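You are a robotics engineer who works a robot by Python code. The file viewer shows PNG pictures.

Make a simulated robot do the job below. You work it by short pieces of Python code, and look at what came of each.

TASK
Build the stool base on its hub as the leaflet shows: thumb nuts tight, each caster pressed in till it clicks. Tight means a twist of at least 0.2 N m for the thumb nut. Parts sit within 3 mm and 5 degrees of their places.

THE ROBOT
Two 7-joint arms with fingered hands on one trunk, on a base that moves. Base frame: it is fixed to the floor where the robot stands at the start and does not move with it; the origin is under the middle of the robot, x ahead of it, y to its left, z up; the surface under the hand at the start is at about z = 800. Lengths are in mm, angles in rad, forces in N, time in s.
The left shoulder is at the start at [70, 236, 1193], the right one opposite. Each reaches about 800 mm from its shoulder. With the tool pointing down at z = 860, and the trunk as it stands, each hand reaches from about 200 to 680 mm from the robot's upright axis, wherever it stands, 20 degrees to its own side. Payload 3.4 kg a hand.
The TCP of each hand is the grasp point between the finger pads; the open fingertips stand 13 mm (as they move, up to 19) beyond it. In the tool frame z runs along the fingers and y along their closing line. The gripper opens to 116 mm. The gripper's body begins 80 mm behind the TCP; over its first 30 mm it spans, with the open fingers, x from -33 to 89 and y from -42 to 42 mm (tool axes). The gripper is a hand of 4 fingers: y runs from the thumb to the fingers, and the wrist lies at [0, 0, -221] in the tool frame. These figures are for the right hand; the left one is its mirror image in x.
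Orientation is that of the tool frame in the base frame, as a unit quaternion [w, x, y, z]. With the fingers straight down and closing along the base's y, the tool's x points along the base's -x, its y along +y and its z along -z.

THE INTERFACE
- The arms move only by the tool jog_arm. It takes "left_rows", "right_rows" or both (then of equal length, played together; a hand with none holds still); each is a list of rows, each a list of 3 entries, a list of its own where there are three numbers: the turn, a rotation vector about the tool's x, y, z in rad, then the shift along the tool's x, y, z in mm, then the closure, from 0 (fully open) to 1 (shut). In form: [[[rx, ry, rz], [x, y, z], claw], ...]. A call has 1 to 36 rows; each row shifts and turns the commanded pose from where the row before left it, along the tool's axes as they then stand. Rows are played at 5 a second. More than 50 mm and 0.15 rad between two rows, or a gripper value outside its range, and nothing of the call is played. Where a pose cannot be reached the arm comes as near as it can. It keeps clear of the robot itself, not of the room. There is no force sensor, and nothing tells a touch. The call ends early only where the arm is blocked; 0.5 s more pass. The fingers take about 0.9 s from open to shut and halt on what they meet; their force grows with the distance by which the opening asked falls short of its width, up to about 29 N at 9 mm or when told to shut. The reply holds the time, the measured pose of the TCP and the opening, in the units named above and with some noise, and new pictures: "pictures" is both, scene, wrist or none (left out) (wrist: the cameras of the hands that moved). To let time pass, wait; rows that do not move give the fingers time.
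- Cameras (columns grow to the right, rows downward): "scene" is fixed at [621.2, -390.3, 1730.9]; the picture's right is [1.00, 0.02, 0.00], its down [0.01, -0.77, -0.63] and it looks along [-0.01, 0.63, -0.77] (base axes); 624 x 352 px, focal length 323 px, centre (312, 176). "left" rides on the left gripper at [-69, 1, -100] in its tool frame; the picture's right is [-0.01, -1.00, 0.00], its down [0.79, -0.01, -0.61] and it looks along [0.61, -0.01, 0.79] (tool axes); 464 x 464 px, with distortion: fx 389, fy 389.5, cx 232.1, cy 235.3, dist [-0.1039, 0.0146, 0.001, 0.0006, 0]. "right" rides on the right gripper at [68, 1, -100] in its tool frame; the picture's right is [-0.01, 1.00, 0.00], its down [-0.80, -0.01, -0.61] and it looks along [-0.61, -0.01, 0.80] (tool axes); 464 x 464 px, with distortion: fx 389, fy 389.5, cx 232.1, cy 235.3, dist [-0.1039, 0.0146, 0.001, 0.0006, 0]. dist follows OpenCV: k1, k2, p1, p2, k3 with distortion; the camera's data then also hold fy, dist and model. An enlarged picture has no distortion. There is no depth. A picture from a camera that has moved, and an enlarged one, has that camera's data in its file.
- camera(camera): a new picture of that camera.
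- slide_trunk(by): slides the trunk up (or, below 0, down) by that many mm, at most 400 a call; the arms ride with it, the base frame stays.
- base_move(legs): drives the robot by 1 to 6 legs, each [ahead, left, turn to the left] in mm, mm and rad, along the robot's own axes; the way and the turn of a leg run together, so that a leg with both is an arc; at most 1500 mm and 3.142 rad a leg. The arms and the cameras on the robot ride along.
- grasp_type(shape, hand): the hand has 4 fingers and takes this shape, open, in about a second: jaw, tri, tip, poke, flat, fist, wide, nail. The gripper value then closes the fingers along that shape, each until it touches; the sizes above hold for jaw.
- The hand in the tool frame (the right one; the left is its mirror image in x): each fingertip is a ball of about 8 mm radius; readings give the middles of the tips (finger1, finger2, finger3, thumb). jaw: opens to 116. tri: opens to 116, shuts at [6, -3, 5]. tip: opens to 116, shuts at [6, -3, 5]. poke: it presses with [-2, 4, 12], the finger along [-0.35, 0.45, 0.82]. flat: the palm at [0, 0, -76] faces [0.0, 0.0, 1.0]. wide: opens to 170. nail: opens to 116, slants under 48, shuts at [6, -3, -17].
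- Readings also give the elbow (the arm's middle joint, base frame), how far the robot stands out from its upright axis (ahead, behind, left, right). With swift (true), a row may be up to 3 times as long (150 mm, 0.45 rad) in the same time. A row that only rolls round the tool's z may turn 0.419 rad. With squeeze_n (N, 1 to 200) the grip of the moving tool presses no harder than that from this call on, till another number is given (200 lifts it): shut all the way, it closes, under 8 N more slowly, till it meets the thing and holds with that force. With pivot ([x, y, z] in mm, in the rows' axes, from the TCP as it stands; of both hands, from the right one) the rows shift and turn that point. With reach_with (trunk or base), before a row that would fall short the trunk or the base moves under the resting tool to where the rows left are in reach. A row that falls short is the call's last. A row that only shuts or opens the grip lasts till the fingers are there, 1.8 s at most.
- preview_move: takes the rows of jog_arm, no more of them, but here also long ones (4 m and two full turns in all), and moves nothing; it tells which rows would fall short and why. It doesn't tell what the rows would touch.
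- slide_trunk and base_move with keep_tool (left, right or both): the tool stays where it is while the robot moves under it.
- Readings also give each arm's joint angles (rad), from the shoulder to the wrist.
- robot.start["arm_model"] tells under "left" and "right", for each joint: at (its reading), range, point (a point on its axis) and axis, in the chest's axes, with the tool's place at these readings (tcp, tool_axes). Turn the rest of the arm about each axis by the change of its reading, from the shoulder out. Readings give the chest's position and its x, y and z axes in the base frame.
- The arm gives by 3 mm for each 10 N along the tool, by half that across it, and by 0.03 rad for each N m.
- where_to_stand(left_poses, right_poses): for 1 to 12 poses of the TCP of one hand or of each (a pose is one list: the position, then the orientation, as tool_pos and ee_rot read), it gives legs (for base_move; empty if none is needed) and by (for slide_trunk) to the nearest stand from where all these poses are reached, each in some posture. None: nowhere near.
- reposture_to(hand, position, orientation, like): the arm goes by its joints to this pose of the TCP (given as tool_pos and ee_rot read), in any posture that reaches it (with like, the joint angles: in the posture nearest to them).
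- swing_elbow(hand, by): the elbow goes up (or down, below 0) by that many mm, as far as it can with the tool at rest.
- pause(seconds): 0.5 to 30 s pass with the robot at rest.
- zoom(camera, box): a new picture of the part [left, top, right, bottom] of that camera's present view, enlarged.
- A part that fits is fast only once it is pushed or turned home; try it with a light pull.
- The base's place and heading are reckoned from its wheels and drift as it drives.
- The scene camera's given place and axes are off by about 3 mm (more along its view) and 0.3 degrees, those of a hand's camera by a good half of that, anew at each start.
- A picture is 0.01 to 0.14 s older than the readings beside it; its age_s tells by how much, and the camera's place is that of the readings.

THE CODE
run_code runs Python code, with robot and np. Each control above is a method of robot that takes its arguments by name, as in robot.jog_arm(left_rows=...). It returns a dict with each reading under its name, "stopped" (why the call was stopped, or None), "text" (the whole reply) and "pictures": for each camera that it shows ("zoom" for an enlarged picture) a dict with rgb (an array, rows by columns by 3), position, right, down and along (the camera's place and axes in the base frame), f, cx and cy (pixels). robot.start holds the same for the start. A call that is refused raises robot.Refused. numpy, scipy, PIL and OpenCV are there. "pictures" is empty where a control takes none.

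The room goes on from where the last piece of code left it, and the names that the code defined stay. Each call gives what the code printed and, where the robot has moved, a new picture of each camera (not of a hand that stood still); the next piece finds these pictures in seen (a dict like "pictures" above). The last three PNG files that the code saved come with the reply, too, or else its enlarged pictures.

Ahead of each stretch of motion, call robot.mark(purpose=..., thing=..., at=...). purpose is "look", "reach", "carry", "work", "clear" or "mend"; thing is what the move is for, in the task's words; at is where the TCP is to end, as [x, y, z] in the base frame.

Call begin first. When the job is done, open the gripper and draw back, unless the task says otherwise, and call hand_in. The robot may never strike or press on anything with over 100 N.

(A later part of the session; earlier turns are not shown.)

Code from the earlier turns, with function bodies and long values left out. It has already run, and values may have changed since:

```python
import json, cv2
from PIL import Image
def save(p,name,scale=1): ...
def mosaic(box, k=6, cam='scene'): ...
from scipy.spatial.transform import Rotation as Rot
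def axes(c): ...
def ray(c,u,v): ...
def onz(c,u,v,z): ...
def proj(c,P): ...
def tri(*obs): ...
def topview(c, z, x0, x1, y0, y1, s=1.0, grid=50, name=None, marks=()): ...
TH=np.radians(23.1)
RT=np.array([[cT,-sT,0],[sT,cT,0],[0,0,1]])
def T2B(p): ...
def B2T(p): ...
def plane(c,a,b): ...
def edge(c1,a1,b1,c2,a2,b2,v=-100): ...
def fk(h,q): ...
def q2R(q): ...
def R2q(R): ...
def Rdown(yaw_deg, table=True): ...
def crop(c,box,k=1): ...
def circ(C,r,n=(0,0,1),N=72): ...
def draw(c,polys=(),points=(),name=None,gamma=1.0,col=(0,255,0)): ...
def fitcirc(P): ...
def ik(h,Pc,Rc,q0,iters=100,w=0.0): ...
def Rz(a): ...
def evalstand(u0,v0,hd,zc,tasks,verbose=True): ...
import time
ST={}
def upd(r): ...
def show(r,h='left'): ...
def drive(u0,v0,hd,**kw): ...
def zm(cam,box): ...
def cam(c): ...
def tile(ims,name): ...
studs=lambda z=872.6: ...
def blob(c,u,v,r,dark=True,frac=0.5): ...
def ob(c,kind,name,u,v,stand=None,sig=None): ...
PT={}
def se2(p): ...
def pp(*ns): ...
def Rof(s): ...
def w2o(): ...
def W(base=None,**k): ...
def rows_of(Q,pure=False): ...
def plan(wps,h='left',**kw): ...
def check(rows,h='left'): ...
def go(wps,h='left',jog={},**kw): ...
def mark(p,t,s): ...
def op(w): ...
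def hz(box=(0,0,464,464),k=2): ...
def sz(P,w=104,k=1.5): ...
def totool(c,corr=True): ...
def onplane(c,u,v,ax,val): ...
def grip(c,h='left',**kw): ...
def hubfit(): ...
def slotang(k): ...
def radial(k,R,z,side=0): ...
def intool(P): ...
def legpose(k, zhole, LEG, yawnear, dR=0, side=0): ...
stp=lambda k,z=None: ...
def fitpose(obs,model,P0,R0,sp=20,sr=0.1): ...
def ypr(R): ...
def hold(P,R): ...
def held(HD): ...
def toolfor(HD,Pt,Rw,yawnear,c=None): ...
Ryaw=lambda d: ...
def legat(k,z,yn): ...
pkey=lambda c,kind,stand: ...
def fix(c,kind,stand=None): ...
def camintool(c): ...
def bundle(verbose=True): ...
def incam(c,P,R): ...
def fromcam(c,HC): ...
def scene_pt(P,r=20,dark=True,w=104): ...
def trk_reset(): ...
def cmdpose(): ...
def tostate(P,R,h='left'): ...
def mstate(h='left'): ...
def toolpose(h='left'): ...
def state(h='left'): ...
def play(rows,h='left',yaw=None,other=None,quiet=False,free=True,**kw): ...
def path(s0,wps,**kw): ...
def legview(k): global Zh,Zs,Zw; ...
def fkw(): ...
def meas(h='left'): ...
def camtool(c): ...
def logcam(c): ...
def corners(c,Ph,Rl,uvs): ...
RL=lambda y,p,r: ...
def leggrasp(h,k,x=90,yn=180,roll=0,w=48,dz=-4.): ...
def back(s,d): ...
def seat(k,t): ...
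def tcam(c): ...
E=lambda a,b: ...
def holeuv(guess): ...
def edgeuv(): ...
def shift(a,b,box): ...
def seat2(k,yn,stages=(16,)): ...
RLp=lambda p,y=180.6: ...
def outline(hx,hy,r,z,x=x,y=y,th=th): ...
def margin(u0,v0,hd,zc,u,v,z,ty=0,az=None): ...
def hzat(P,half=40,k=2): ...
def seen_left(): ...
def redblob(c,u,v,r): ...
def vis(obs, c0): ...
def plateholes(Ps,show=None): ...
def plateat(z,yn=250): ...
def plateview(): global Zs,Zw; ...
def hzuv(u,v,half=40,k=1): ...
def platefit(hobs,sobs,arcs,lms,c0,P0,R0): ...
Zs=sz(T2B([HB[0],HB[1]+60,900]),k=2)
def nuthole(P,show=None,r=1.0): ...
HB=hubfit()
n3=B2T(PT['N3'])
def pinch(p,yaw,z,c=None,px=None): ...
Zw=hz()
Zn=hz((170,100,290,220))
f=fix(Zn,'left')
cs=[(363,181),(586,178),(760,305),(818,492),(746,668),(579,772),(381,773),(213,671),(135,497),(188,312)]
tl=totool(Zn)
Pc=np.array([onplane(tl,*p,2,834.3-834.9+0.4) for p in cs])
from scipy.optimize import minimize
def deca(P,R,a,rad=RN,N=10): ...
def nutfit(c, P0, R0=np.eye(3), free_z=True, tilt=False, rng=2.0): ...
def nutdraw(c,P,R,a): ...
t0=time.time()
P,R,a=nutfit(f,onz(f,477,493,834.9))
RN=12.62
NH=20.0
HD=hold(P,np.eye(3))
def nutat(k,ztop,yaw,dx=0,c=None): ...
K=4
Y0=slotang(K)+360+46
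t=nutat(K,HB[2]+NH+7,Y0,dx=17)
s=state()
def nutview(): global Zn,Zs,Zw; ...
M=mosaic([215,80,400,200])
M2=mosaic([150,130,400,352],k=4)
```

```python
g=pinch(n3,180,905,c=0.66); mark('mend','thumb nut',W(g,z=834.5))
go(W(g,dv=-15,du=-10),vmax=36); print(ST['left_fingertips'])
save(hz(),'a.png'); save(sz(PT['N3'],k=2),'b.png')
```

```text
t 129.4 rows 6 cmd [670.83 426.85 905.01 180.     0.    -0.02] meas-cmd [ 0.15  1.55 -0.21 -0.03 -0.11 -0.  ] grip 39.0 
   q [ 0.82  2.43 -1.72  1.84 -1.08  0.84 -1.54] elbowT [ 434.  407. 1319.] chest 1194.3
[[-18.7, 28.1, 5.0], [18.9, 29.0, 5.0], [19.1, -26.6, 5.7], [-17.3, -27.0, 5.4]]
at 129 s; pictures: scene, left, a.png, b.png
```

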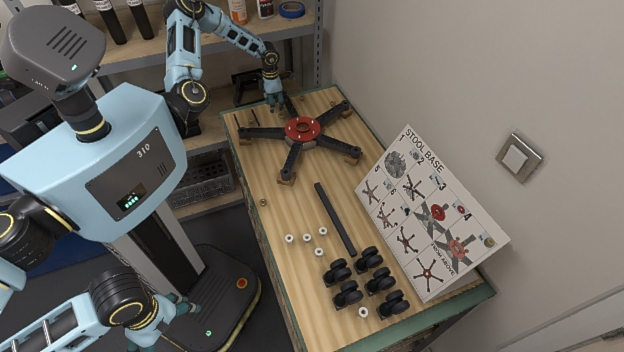

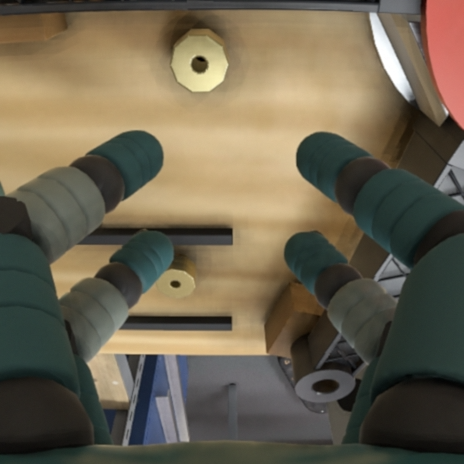

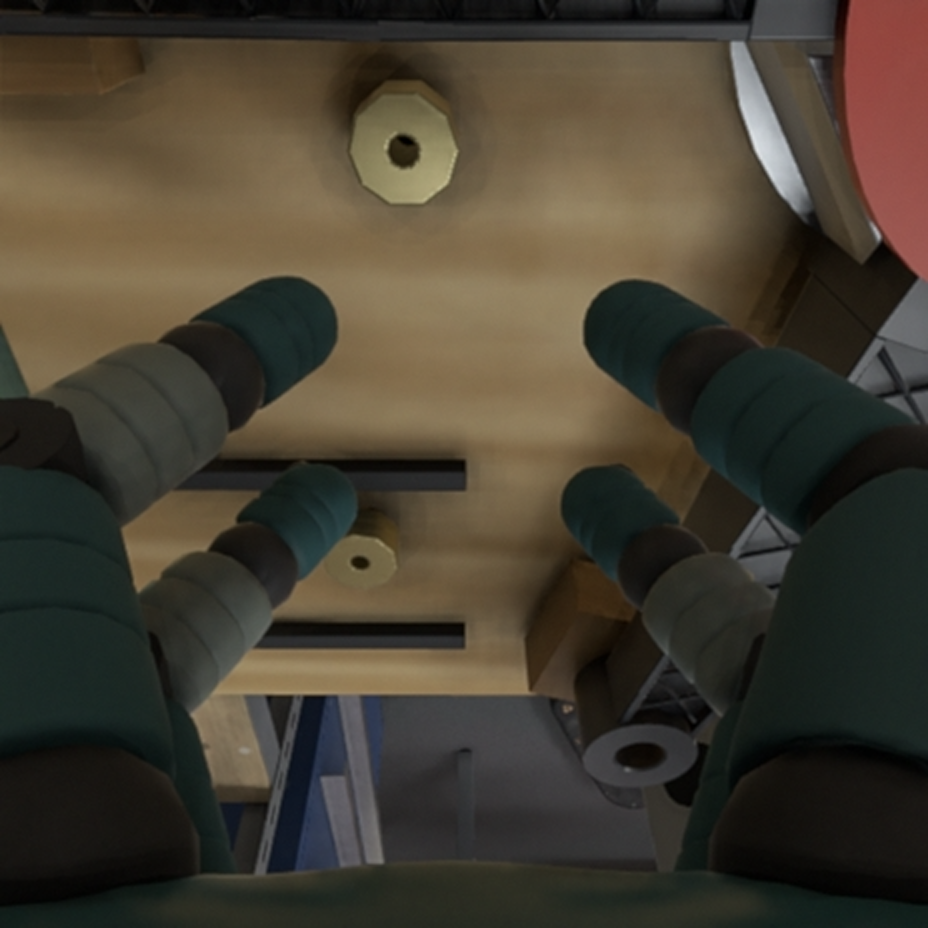

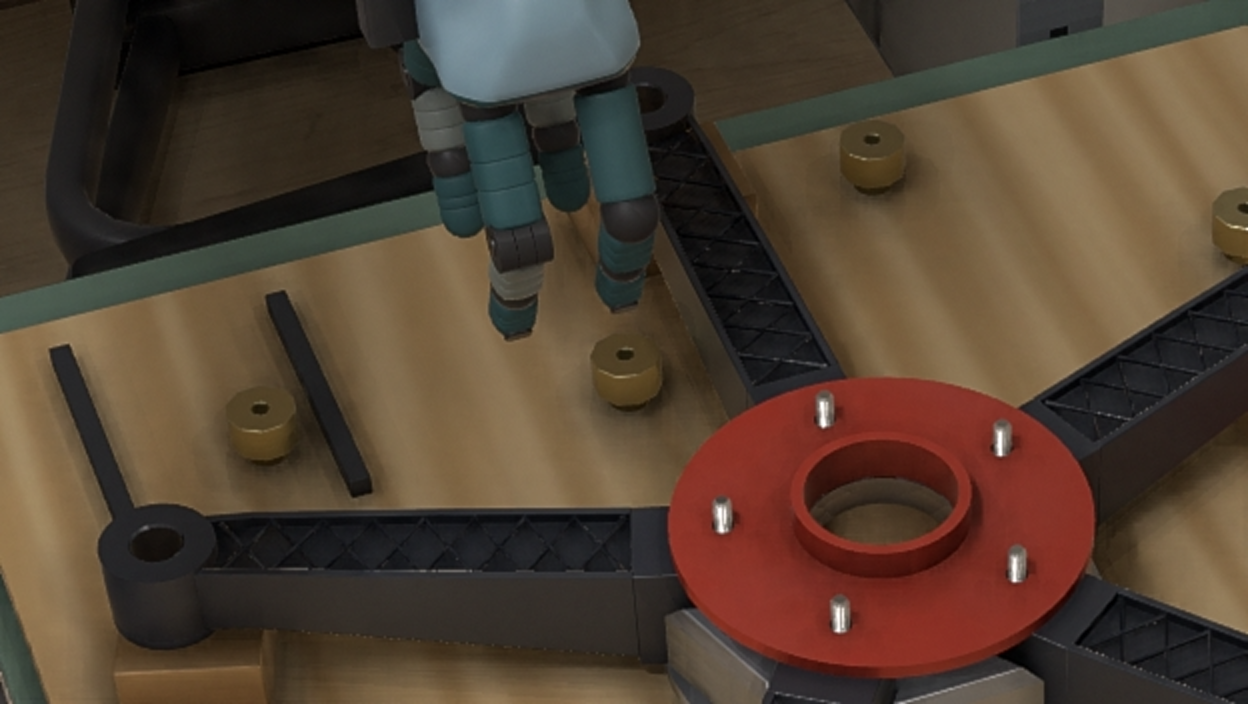

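```python
Zw=hz(); c=hzat(PT['N3'],45,2); f=fix(c,'left'); P,R,a=nutfit(f,PT['N3'],free_z=False); print(B2T(P),a,scene_pt(PT['N3'],14)[0]@RT)
logcam(Zw); n3=B2T(scene_pt(PT['N3'],14)[0])
g=pinch(n3,180,834.0,c=op(33))
go([W(g,dz=35),g],vmax=22,blend=12,acc=10)
c=hz((170,100,290,220)); f=fix(c,'left'); P,R,a=nutfit(f,T2B(n3),free_z=False); Pt,Rt=camtool(c); q=Rt.T@(P-Pt); print('nut in tool',q)
if abs(q[0]+19)<1.6 and abs(q[1])<2.5:
    play([[[0,0,0],[0,0,0],op(12)]]*2); print(ST['left_fingertips'])
    Zn=hz((170,100,290,220)); save(Zn,'a.png')
```

```text
[701.39 441.9  834.9 ] 19.676316555090413 [699.45 440.75 834.9 ]
t 130.9 rows 5 cmd [680.35 440.8  833.9  180.03   0.    -0.  ] meas-cmd [-1.33 -0.18 -1.3   0.05 -0.11 -0.02] grip 31.9 
   q [ 0.89  2.23 -1.91  1.68 -1.08  0.7  -1.57] elbowT [ 472.  411. 1278.] chest 1194.3
nut in tool [-19.69  -0.2   -1.61]
t 132.1 rows 2 cmd [680.35 440.8  833.9  180.03   0.    -0.  ] meas-cmd [-1.68 -0.24 -1.4  -0.06 -0.11 -0.02] grip 15.7 
   q [ 0.89  2.23 -1.91  1.68 -1.08  0.69 -1.57] elbowT [ 472.  414. 1279.] chest 1194.3
[[-18.3, 18.6, 4.9], [18.8, 4.5, 0.3], [18.5, -6.0, -0.8], [-18.2, -15.2, 4.1]]
at 132 s; pictures: scene, left, a.png
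```

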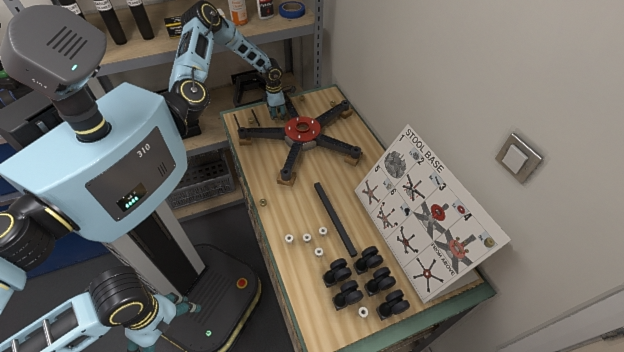

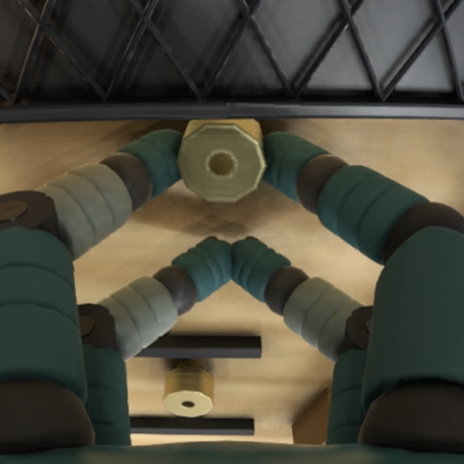

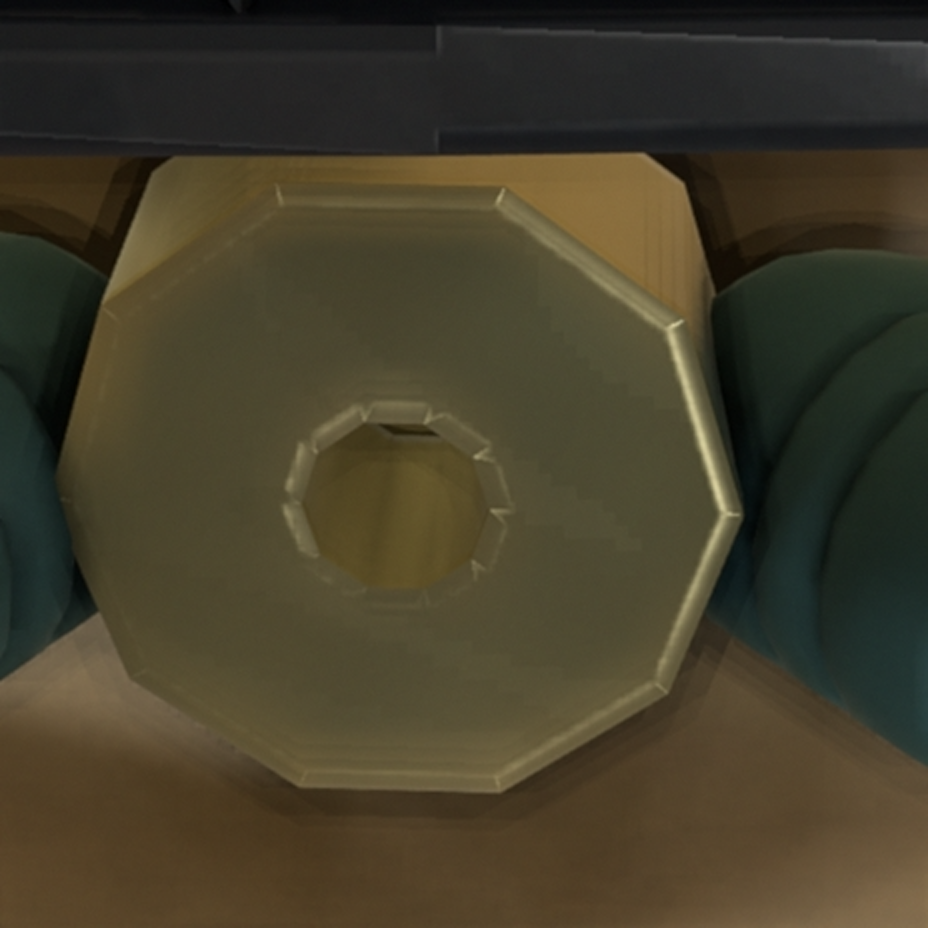

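```python
mark('carry','thumb nut',nutat(K,897,Y0))
s=state(); go(W(s,dz=30),vmax=9,acc=4); print(ST['left_fingertips'])
Zn=hz((160,90,290,220)); f=fix(Zn,'left'); Pt,Rt=camtool(Zn)
P,R,a=nutfit(f,Pt+Rt@[-19,3,-1.5],tilt=True); print(Rt.T@(P-Pt),Rt.T@R[:,2],a)
im=draw(f,polys=[deca(P,R,np.radians(a)+TH),deca(P-14*R[:,2],R,np.radians(a)+TH)],gamma=0.8,name='a.png')
save(sz(P,k=2,w=60),'b.png')
```

```text
t 133.7 rows 5 cmd [680.51 440.82 863.97 180.03  -0.02  -0.01] meas-cmd [ 0.4  -0.35 -0.27 -0.06 -0.22  0.07] grip 14.6 
   q [ 0.85  2.3  -1.83  1.72 -1.07  0.76 -1.57] elbowT [ 457.  413. 1294.] chest 1194.3
[[-18.3, 18.6, 4.9], [18.7, 6.3, 0.4], [18.8, -7.5, 0.7], [-17.8, -16.1, 5.1]]
[-20.17   1.67  -2.11] [-0.    0.02 -1.  ] 18.61487780553798
at 134 s; pictures: scene, left, a.png, b.png
```

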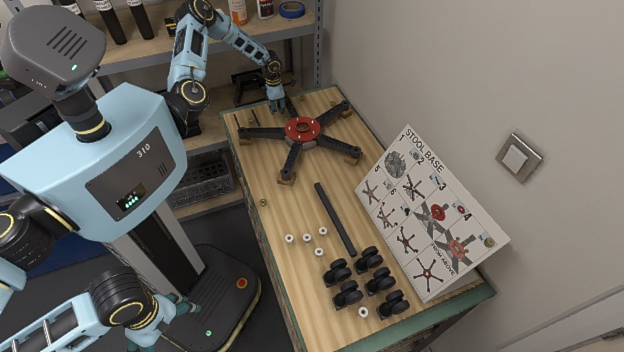

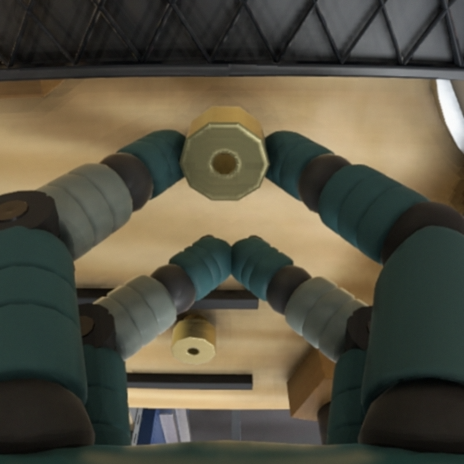

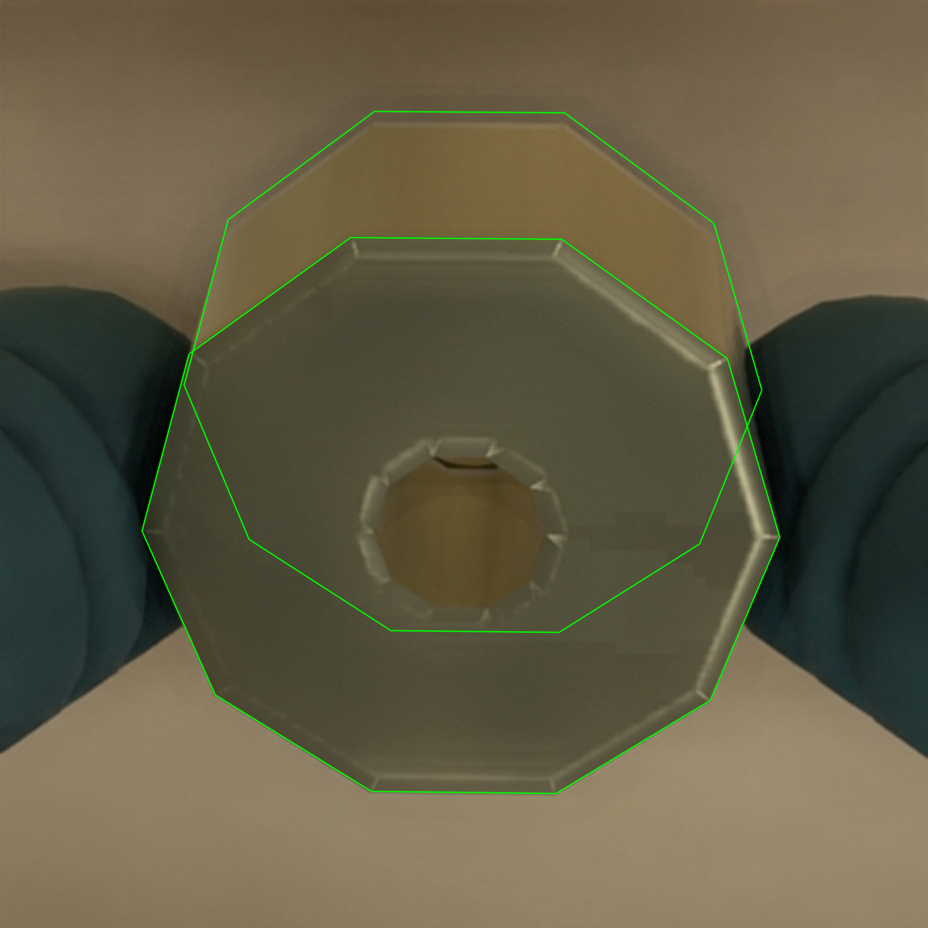

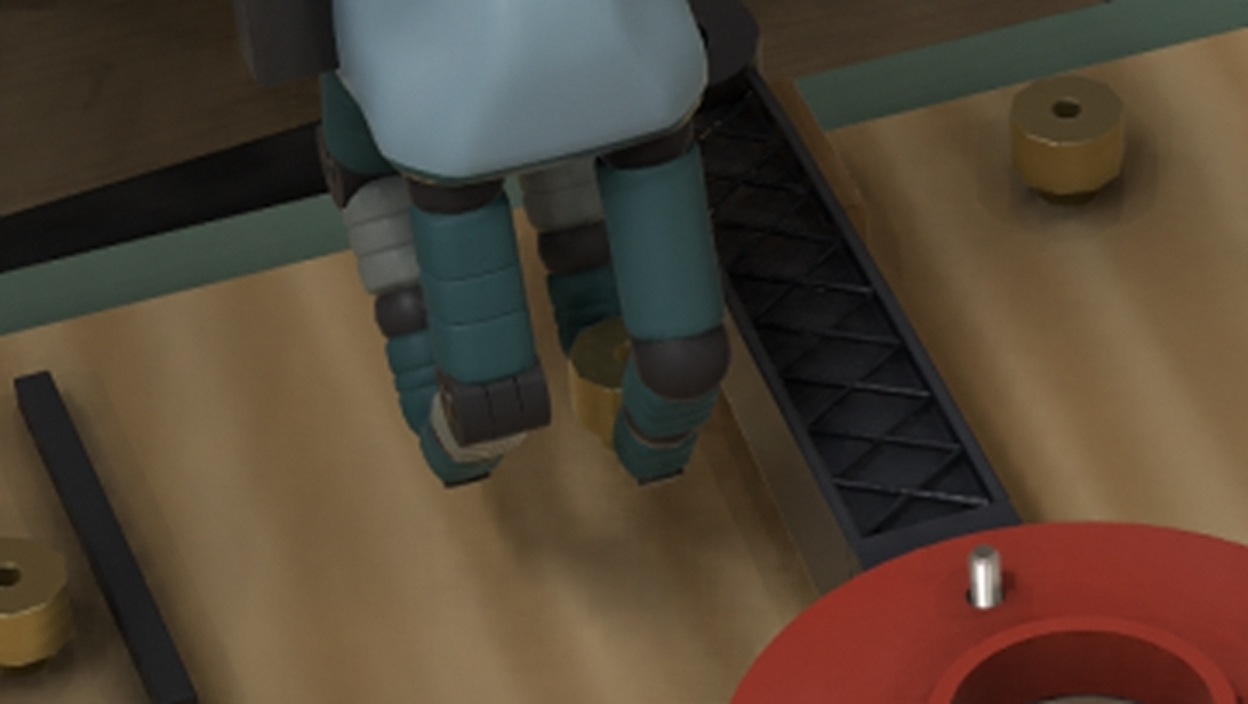

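```python
def nutheld(Zn,guess=None):
    f=fix(Zn,'left'); Pt,Rt=camtool(Zn)
    P,R,a=nutfit(f,Pt+Rt@(np.array([-19.5,1,-1.8]) if guess is None else guess),tilt=False); return P,R,a,f,Rt.T@(P-Pt)
HD=(Rt.T@(P-Pt),np.diag([1.,-1,-1]))
t=nutat(K,HB[2]+NH+7,Y0,dx=17); s=state()
go([W(s,z=t[2]+8),W(t,dz=8),t],blend=22,vmax=30)
def nutview():
    global Zw,Zn,Zs
    Zw=hz(); draw(fix(Zw,'left'),points=[stp(k) for k in range(1,6)],name='a.png',gamma=0.8)
    Zn=hzuv(230,125,85,2); draw(fix(Zn,'left'),points=[stp(K)],name='b.png',gamma=0.8)
    Zs=sz(stp(K,890),k=2,w=80); save(Zs,'c.png')
nutview()
```

```text
t 136.0 rows 8 cmd [660.85 292.99 901.83 208.32  -0.03  -0.01] meas-cmd [-0.06  0.16 -0.23 -0.08 -0.27  0.12] grip 15.1 
   q [ 0.47  2.4  -1.39  2.18 -1.16  0.65 -0.56] elbowT [ 478.  364. 1357.] chest 1193.1
at 136 s; pictures: scene, left, a.png, b.png, c.png
```

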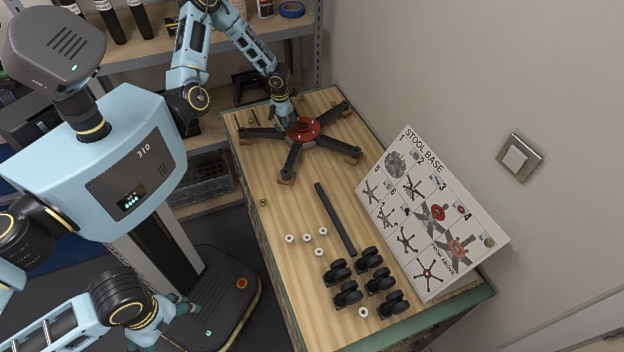

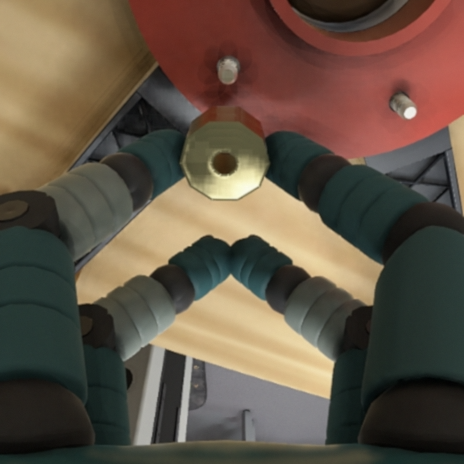

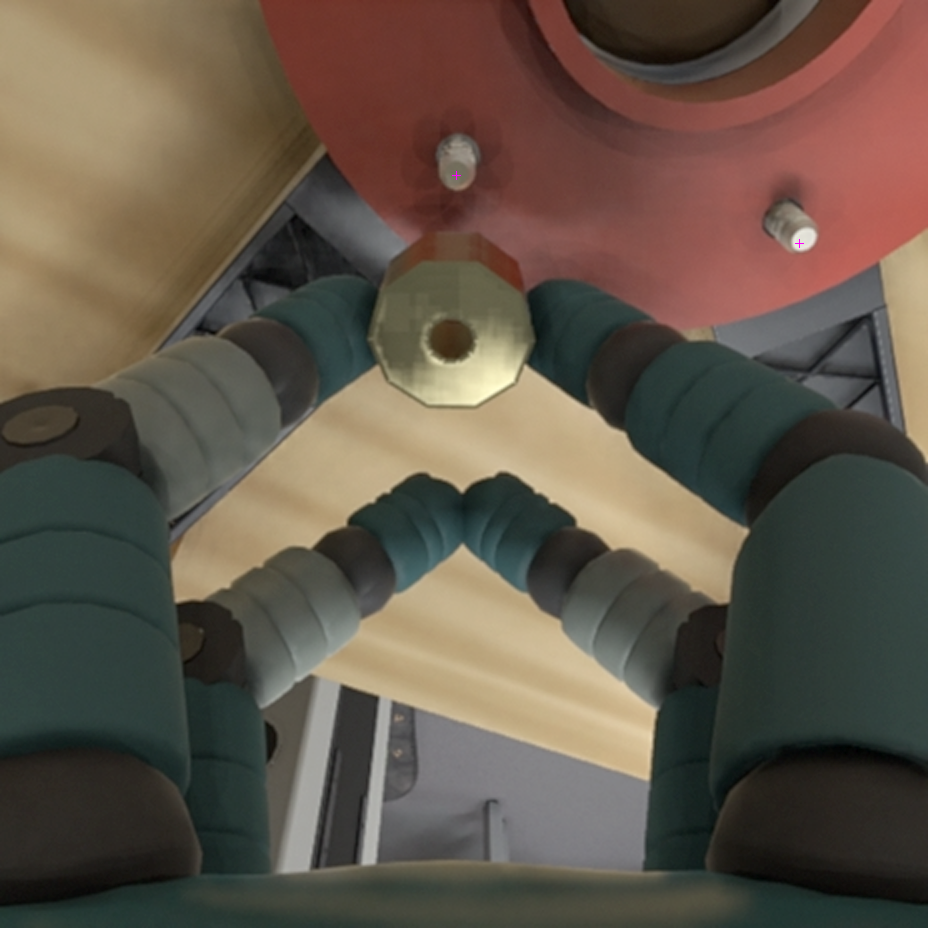

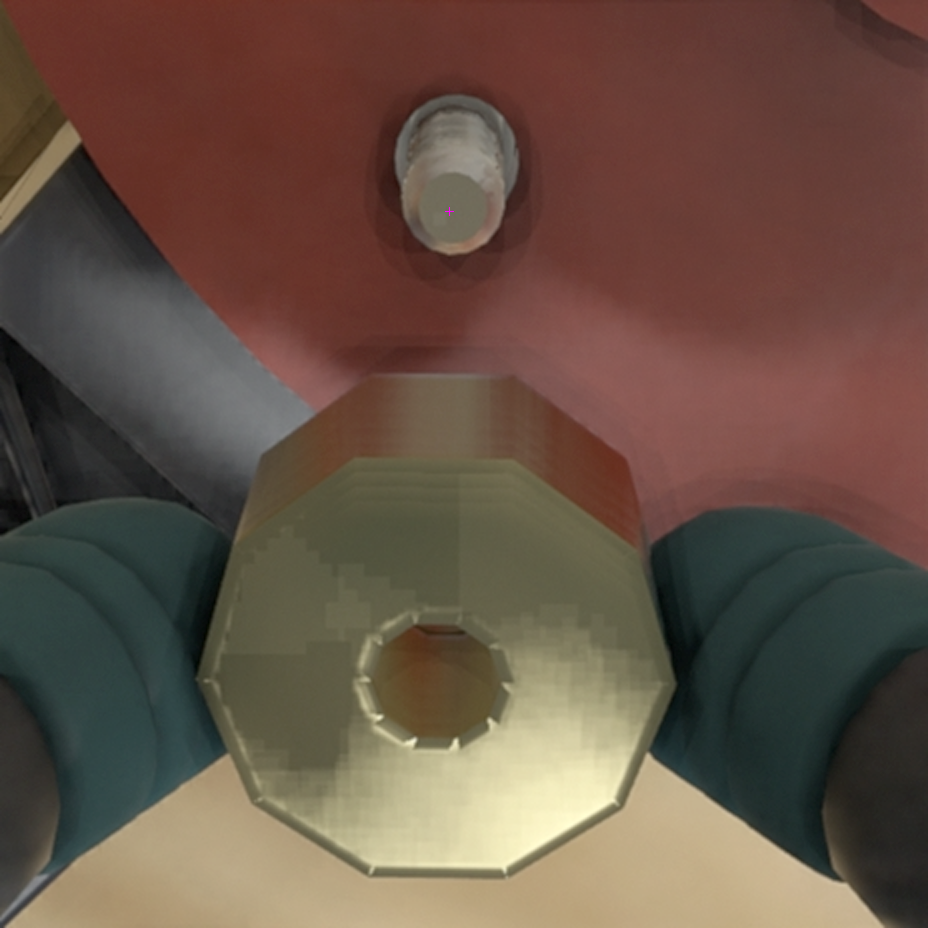

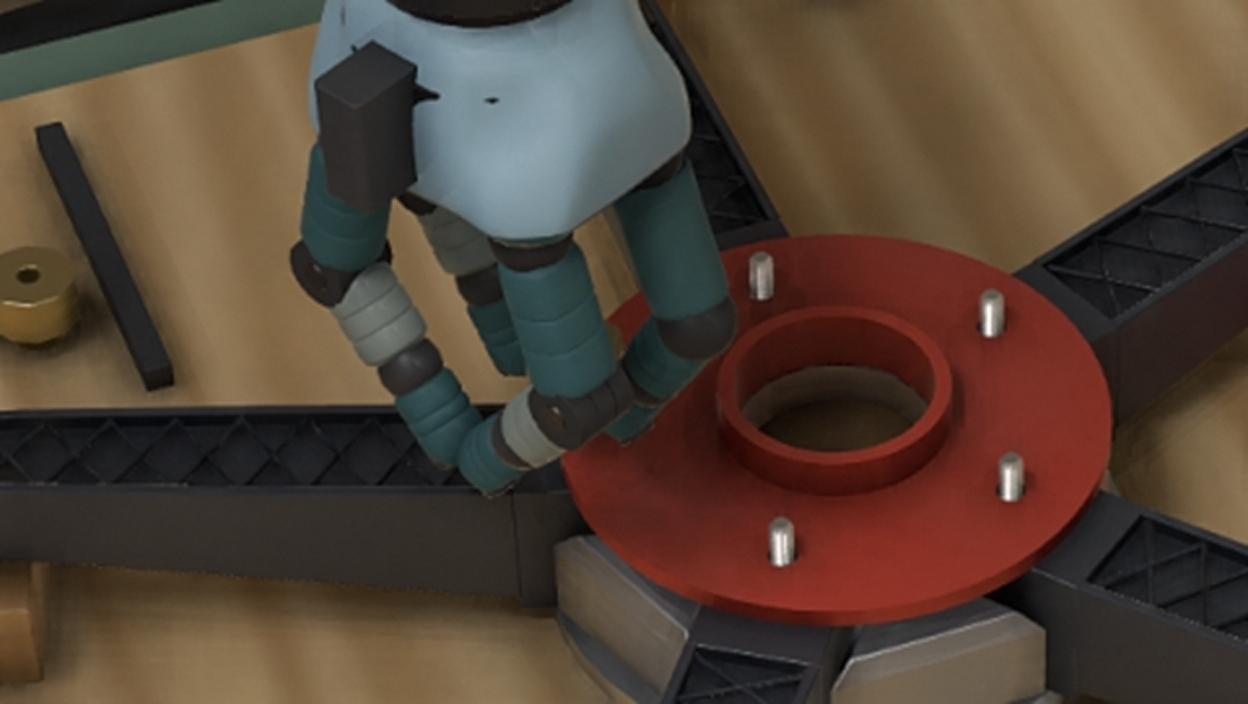

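```python
import inspect
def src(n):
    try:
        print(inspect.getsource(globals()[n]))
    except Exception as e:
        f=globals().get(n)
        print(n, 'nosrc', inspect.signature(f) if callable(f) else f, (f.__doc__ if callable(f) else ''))
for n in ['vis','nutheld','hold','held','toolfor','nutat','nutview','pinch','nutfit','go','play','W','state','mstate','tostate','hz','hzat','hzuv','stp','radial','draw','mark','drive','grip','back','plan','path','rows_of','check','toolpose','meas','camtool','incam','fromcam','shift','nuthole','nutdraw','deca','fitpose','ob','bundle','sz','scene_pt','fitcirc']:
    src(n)
print(state(), mstate())
```

```text
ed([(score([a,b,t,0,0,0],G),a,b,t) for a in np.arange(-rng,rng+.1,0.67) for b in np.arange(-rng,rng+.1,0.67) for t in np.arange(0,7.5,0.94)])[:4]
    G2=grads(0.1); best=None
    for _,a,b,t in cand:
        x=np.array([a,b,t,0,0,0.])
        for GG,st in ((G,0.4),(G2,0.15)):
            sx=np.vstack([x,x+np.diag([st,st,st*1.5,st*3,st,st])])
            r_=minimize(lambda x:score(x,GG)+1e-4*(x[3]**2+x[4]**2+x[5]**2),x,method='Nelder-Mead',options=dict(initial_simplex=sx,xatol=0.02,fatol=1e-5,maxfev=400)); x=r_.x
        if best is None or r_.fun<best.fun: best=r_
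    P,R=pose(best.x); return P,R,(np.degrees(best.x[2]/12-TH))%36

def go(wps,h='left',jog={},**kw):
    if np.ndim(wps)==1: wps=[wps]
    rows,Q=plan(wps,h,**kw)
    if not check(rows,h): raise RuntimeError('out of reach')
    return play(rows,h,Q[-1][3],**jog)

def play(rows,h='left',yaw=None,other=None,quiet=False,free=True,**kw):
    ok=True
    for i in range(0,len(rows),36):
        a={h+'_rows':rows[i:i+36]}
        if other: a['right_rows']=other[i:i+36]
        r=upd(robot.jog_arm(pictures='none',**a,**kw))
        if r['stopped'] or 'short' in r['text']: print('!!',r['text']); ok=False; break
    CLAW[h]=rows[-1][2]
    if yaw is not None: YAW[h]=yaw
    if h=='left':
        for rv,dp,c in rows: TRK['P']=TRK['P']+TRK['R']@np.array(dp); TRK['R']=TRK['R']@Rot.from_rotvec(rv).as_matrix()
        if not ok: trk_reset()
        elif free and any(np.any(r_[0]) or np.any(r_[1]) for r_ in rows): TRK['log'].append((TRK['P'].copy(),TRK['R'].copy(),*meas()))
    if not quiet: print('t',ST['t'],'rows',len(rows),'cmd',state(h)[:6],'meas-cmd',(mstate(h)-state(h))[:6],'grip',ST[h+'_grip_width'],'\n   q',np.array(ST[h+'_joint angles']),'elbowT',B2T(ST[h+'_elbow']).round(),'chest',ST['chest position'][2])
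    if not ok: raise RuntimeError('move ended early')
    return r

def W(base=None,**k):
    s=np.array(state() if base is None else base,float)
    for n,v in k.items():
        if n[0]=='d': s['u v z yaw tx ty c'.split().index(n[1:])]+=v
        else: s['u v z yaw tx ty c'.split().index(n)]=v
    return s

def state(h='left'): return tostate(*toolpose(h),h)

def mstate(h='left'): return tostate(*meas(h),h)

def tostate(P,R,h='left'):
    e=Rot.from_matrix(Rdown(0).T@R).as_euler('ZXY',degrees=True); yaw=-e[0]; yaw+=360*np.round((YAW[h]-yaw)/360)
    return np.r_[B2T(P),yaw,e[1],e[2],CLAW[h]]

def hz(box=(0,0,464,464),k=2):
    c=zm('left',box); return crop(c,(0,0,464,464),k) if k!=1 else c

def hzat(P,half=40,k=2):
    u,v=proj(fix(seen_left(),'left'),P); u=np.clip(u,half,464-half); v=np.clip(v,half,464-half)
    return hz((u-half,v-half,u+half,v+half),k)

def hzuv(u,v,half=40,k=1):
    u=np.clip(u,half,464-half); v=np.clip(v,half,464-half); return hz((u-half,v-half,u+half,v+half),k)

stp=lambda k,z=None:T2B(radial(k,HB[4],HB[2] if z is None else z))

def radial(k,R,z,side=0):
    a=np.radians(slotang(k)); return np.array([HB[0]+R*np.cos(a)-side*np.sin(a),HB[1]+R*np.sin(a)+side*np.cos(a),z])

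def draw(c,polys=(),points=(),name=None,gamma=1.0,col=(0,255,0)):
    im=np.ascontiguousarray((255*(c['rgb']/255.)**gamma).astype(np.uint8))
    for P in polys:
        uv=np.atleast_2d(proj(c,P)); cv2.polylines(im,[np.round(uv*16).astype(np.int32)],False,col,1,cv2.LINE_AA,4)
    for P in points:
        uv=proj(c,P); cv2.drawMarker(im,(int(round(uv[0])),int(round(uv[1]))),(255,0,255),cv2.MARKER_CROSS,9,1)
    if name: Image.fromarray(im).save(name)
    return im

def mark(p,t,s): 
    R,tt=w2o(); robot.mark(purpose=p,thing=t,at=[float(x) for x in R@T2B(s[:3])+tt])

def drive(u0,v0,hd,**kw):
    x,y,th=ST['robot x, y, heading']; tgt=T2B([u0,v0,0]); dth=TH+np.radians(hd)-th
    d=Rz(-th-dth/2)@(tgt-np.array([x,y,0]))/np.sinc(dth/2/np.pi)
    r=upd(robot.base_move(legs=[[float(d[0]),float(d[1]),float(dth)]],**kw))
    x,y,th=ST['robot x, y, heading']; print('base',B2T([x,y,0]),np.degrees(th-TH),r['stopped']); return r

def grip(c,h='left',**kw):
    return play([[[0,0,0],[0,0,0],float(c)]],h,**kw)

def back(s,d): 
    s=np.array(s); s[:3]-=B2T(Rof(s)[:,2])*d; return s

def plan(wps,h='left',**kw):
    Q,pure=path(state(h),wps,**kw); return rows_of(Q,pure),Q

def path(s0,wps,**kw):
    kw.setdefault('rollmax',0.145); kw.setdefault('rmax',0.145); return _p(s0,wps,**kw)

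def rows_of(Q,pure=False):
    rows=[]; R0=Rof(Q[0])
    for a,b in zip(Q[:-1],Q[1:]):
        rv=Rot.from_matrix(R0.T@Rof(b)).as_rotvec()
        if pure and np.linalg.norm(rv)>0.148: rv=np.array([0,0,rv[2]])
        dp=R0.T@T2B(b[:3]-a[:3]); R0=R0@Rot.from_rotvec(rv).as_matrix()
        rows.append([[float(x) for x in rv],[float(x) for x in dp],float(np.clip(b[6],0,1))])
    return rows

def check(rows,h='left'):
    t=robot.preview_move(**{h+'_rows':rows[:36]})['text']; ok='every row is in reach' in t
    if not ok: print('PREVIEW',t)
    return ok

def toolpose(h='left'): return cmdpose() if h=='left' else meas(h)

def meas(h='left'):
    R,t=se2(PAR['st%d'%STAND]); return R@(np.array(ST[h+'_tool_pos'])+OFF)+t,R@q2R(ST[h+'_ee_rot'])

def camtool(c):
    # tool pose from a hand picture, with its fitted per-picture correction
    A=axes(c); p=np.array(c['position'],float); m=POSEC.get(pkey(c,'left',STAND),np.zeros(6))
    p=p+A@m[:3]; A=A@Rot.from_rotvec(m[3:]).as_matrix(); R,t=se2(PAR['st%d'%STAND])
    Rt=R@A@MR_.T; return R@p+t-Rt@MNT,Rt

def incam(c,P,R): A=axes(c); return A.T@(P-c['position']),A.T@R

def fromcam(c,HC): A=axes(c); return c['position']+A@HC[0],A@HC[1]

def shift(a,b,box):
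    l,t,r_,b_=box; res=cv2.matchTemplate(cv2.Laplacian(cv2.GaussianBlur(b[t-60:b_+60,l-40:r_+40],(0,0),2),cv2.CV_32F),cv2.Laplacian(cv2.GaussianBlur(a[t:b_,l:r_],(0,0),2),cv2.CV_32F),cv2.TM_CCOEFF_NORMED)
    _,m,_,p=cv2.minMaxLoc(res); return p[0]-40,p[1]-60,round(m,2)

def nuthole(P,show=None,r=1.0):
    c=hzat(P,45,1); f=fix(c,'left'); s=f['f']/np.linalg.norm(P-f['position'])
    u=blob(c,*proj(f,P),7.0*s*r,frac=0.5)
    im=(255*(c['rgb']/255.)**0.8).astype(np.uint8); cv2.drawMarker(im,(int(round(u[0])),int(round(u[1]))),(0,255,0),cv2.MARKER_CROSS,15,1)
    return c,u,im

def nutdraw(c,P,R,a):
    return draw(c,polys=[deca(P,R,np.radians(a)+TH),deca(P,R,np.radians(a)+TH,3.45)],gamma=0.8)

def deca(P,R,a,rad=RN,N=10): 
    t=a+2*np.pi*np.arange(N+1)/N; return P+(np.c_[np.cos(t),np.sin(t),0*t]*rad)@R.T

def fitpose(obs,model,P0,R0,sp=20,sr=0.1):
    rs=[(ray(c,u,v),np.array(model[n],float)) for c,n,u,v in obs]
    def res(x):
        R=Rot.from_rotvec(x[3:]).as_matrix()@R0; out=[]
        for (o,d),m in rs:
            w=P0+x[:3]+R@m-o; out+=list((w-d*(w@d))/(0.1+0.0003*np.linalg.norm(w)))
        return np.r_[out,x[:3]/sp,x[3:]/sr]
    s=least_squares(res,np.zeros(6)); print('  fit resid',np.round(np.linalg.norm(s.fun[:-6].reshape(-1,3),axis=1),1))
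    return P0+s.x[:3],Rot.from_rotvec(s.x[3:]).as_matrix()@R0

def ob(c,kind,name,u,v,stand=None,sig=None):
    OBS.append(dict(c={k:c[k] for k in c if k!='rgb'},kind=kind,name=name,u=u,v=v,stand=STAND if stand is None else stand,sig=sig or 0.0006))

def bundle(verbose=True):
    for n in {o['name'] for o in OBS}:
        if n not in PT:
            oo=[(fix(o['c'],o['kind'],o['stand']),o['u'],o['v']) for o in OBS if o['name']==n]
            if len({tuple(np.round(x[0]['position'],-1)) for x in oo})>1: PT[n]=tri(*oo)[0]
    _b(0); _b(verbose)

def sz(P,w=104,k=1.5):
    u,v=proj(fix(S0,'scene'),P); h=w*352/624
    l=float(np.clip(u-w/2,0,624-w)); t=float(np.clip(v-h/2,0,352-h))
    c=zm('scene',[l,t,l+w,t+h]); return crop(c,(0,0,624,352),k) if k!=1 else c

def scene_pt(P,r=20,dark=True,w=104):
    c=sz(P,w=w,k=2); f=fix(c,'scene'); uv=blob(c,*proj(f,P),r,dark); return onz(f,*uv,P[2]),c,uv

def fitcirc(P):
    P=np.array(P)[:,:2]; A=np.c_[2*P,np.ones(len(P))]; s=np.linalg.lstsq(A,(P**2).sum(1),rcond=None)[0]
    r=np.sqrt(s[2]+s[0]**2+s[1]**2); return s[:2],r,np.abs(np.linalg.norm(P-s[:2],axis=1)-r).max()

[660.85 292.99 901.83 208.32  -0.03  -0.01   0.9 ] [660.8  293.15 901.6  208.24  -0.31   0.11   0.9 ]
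at 136 s; pictures: none, as the robot has not moved
```

```python
save(Zw,'a.png'); save(Zn,'b.png')
print(HB,HD)
print(ST['text'])
```

```text
[742.3  296.23 877.06  18.32  52.01] (array([-20.17,   1.67,  -2.11]), array([[ 1.,  0.,  0.],
       [ 0., -1.,  0.],
       [ 0.,  0., -1.]]))
Traceback (most recent call last):
  File "code88", line 3, in <module>
    print(ST['text'])
          ~~^^^^^^^^
KeyError: 'text'
at 136 s; pictures: a.png, b.png
```

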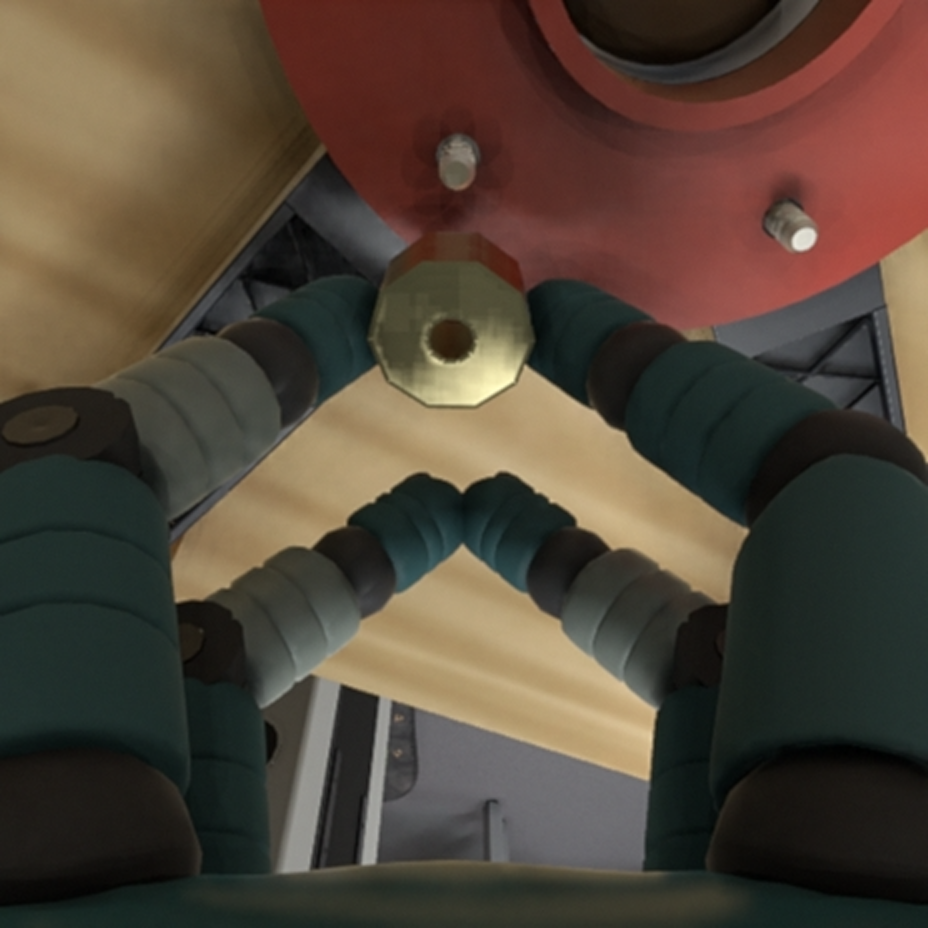

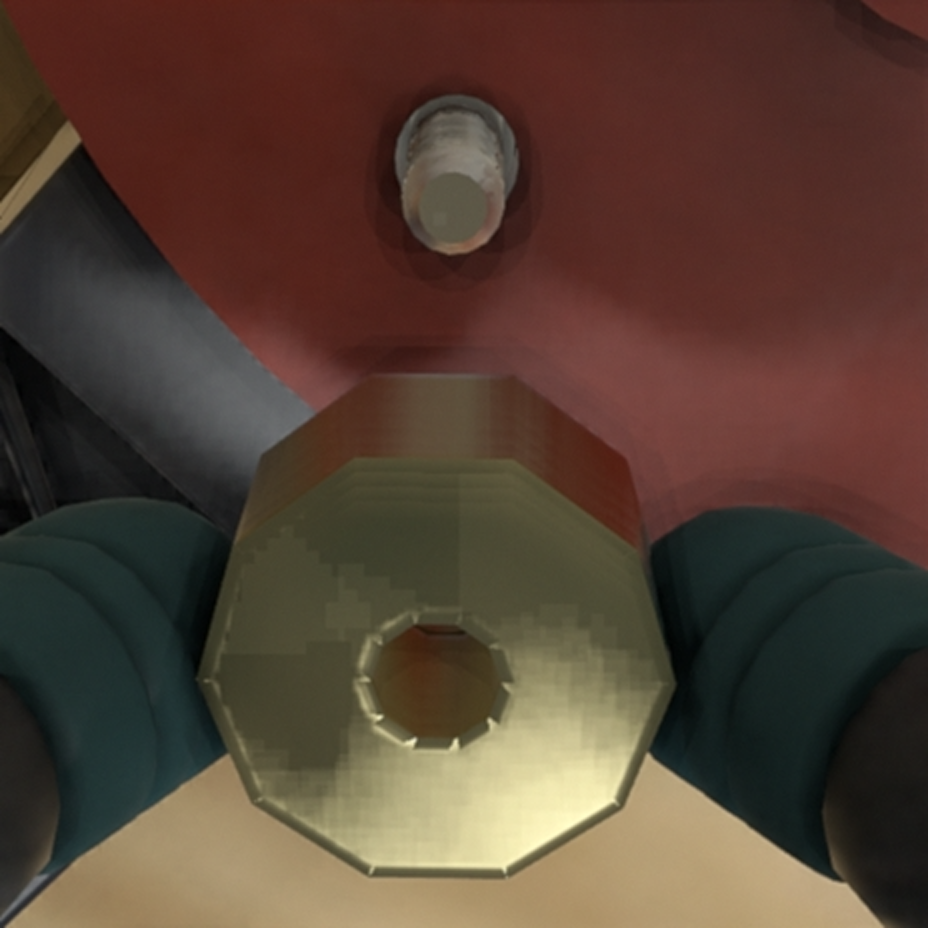

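```python
print(vis([(Zn,stp(4),453,207),(Zw,stp(3),805,238)],Zw))
P,R,a,f,it=nutheld(Zn); print(B2T(P),a,it)
Image.fromarray(nutdraw(f,P,R,a)).save('a.png')
print('stud',radial(4,HB[4],HB[2]))
HD=hold(P,np.eye(3)); print(HD)
print(nutat(4,HB[2]+NH+1,208.3), state())
print({k:ST[k] for k in ST if 'finger' in k or 'thumb' in k or 'tips' in k})
Pt,Rt=camtool(Zn)
p1=Pt+Rt@np.array([0,0,0]); print(ypr(Rt) if 0 else tostate(Pt,Rt))
```

```text
vis corr [-0.31  0.1   0.83] [-0.25 -1.07  1.69] resid [1.4 1.5]
[660.33 293.44 901.45 208.26  -0.18   0.21   0.9 ]
[677.63 304.55 903.88] 10.402961611261121 [-20.49   1.6   -2.5 ]
stud [692.75 312.03 877.06]
(array([-20.25,   2.21,  -2.04]), array([[-0.62, -0.78, -0.  ],
       [-0.78,  0.62,  0.  ],
       [-0.  ,  0.  , -1.  ]]))
[675.97 300.48 896.01 208.3   -0.03  -0.01   0.9 ] [660.85 292.99 901.83 208.32  -0.03  -0.01   0.9 ]
{'left_fingertips': [[-18.6, 18.2, 5.7], [18.7, 6.3, 0.4], [18.8, -7.5, 0.7], [-17.8, -16.1, 5.1]], 'right_fingertips': [[19.0, 66.1, 4.9], [-18.7, 66.3, 4.6], [-19.3, -66.7, 4.9], [18.7, -66.0, 5.0]]}
[660.33 293.44 901.45 208.26  -0.18   0.21   0.9 ]
at 136 s; pictures: a.png
```

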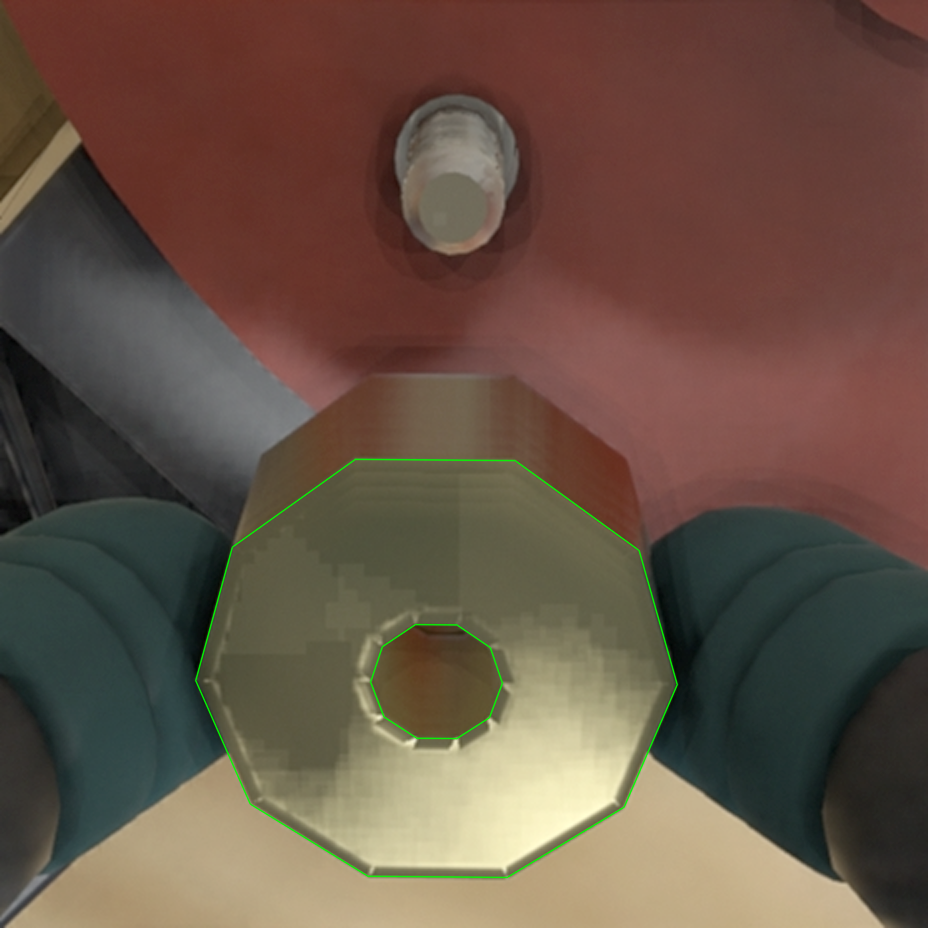

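```python
s1=nutat(4,HB[2]+NH+0.8,208.3)
mark('carry','thumb nut',W(s1,dz=-4))
go([W(s1,dz=5),s1],vmax=8,blend=5,acc=4)
nutview()
```

```text
t 137.3 rows 4 cmd [675.91 300.42 895.71 208.28  -0.05  -0.  ] meas-cmd [-0.93 -0.28 -0.41 -0.05 -0.16  0.16] grip 15.1 
   q [ 0.48  2.34 -1.4   2.1  -1.14  0.67 -0.59] elbowT [ 490.  368. 1346.] chest 1193.1
at 137 s; pictures: scene, left, a.png, b.png, c.png
```

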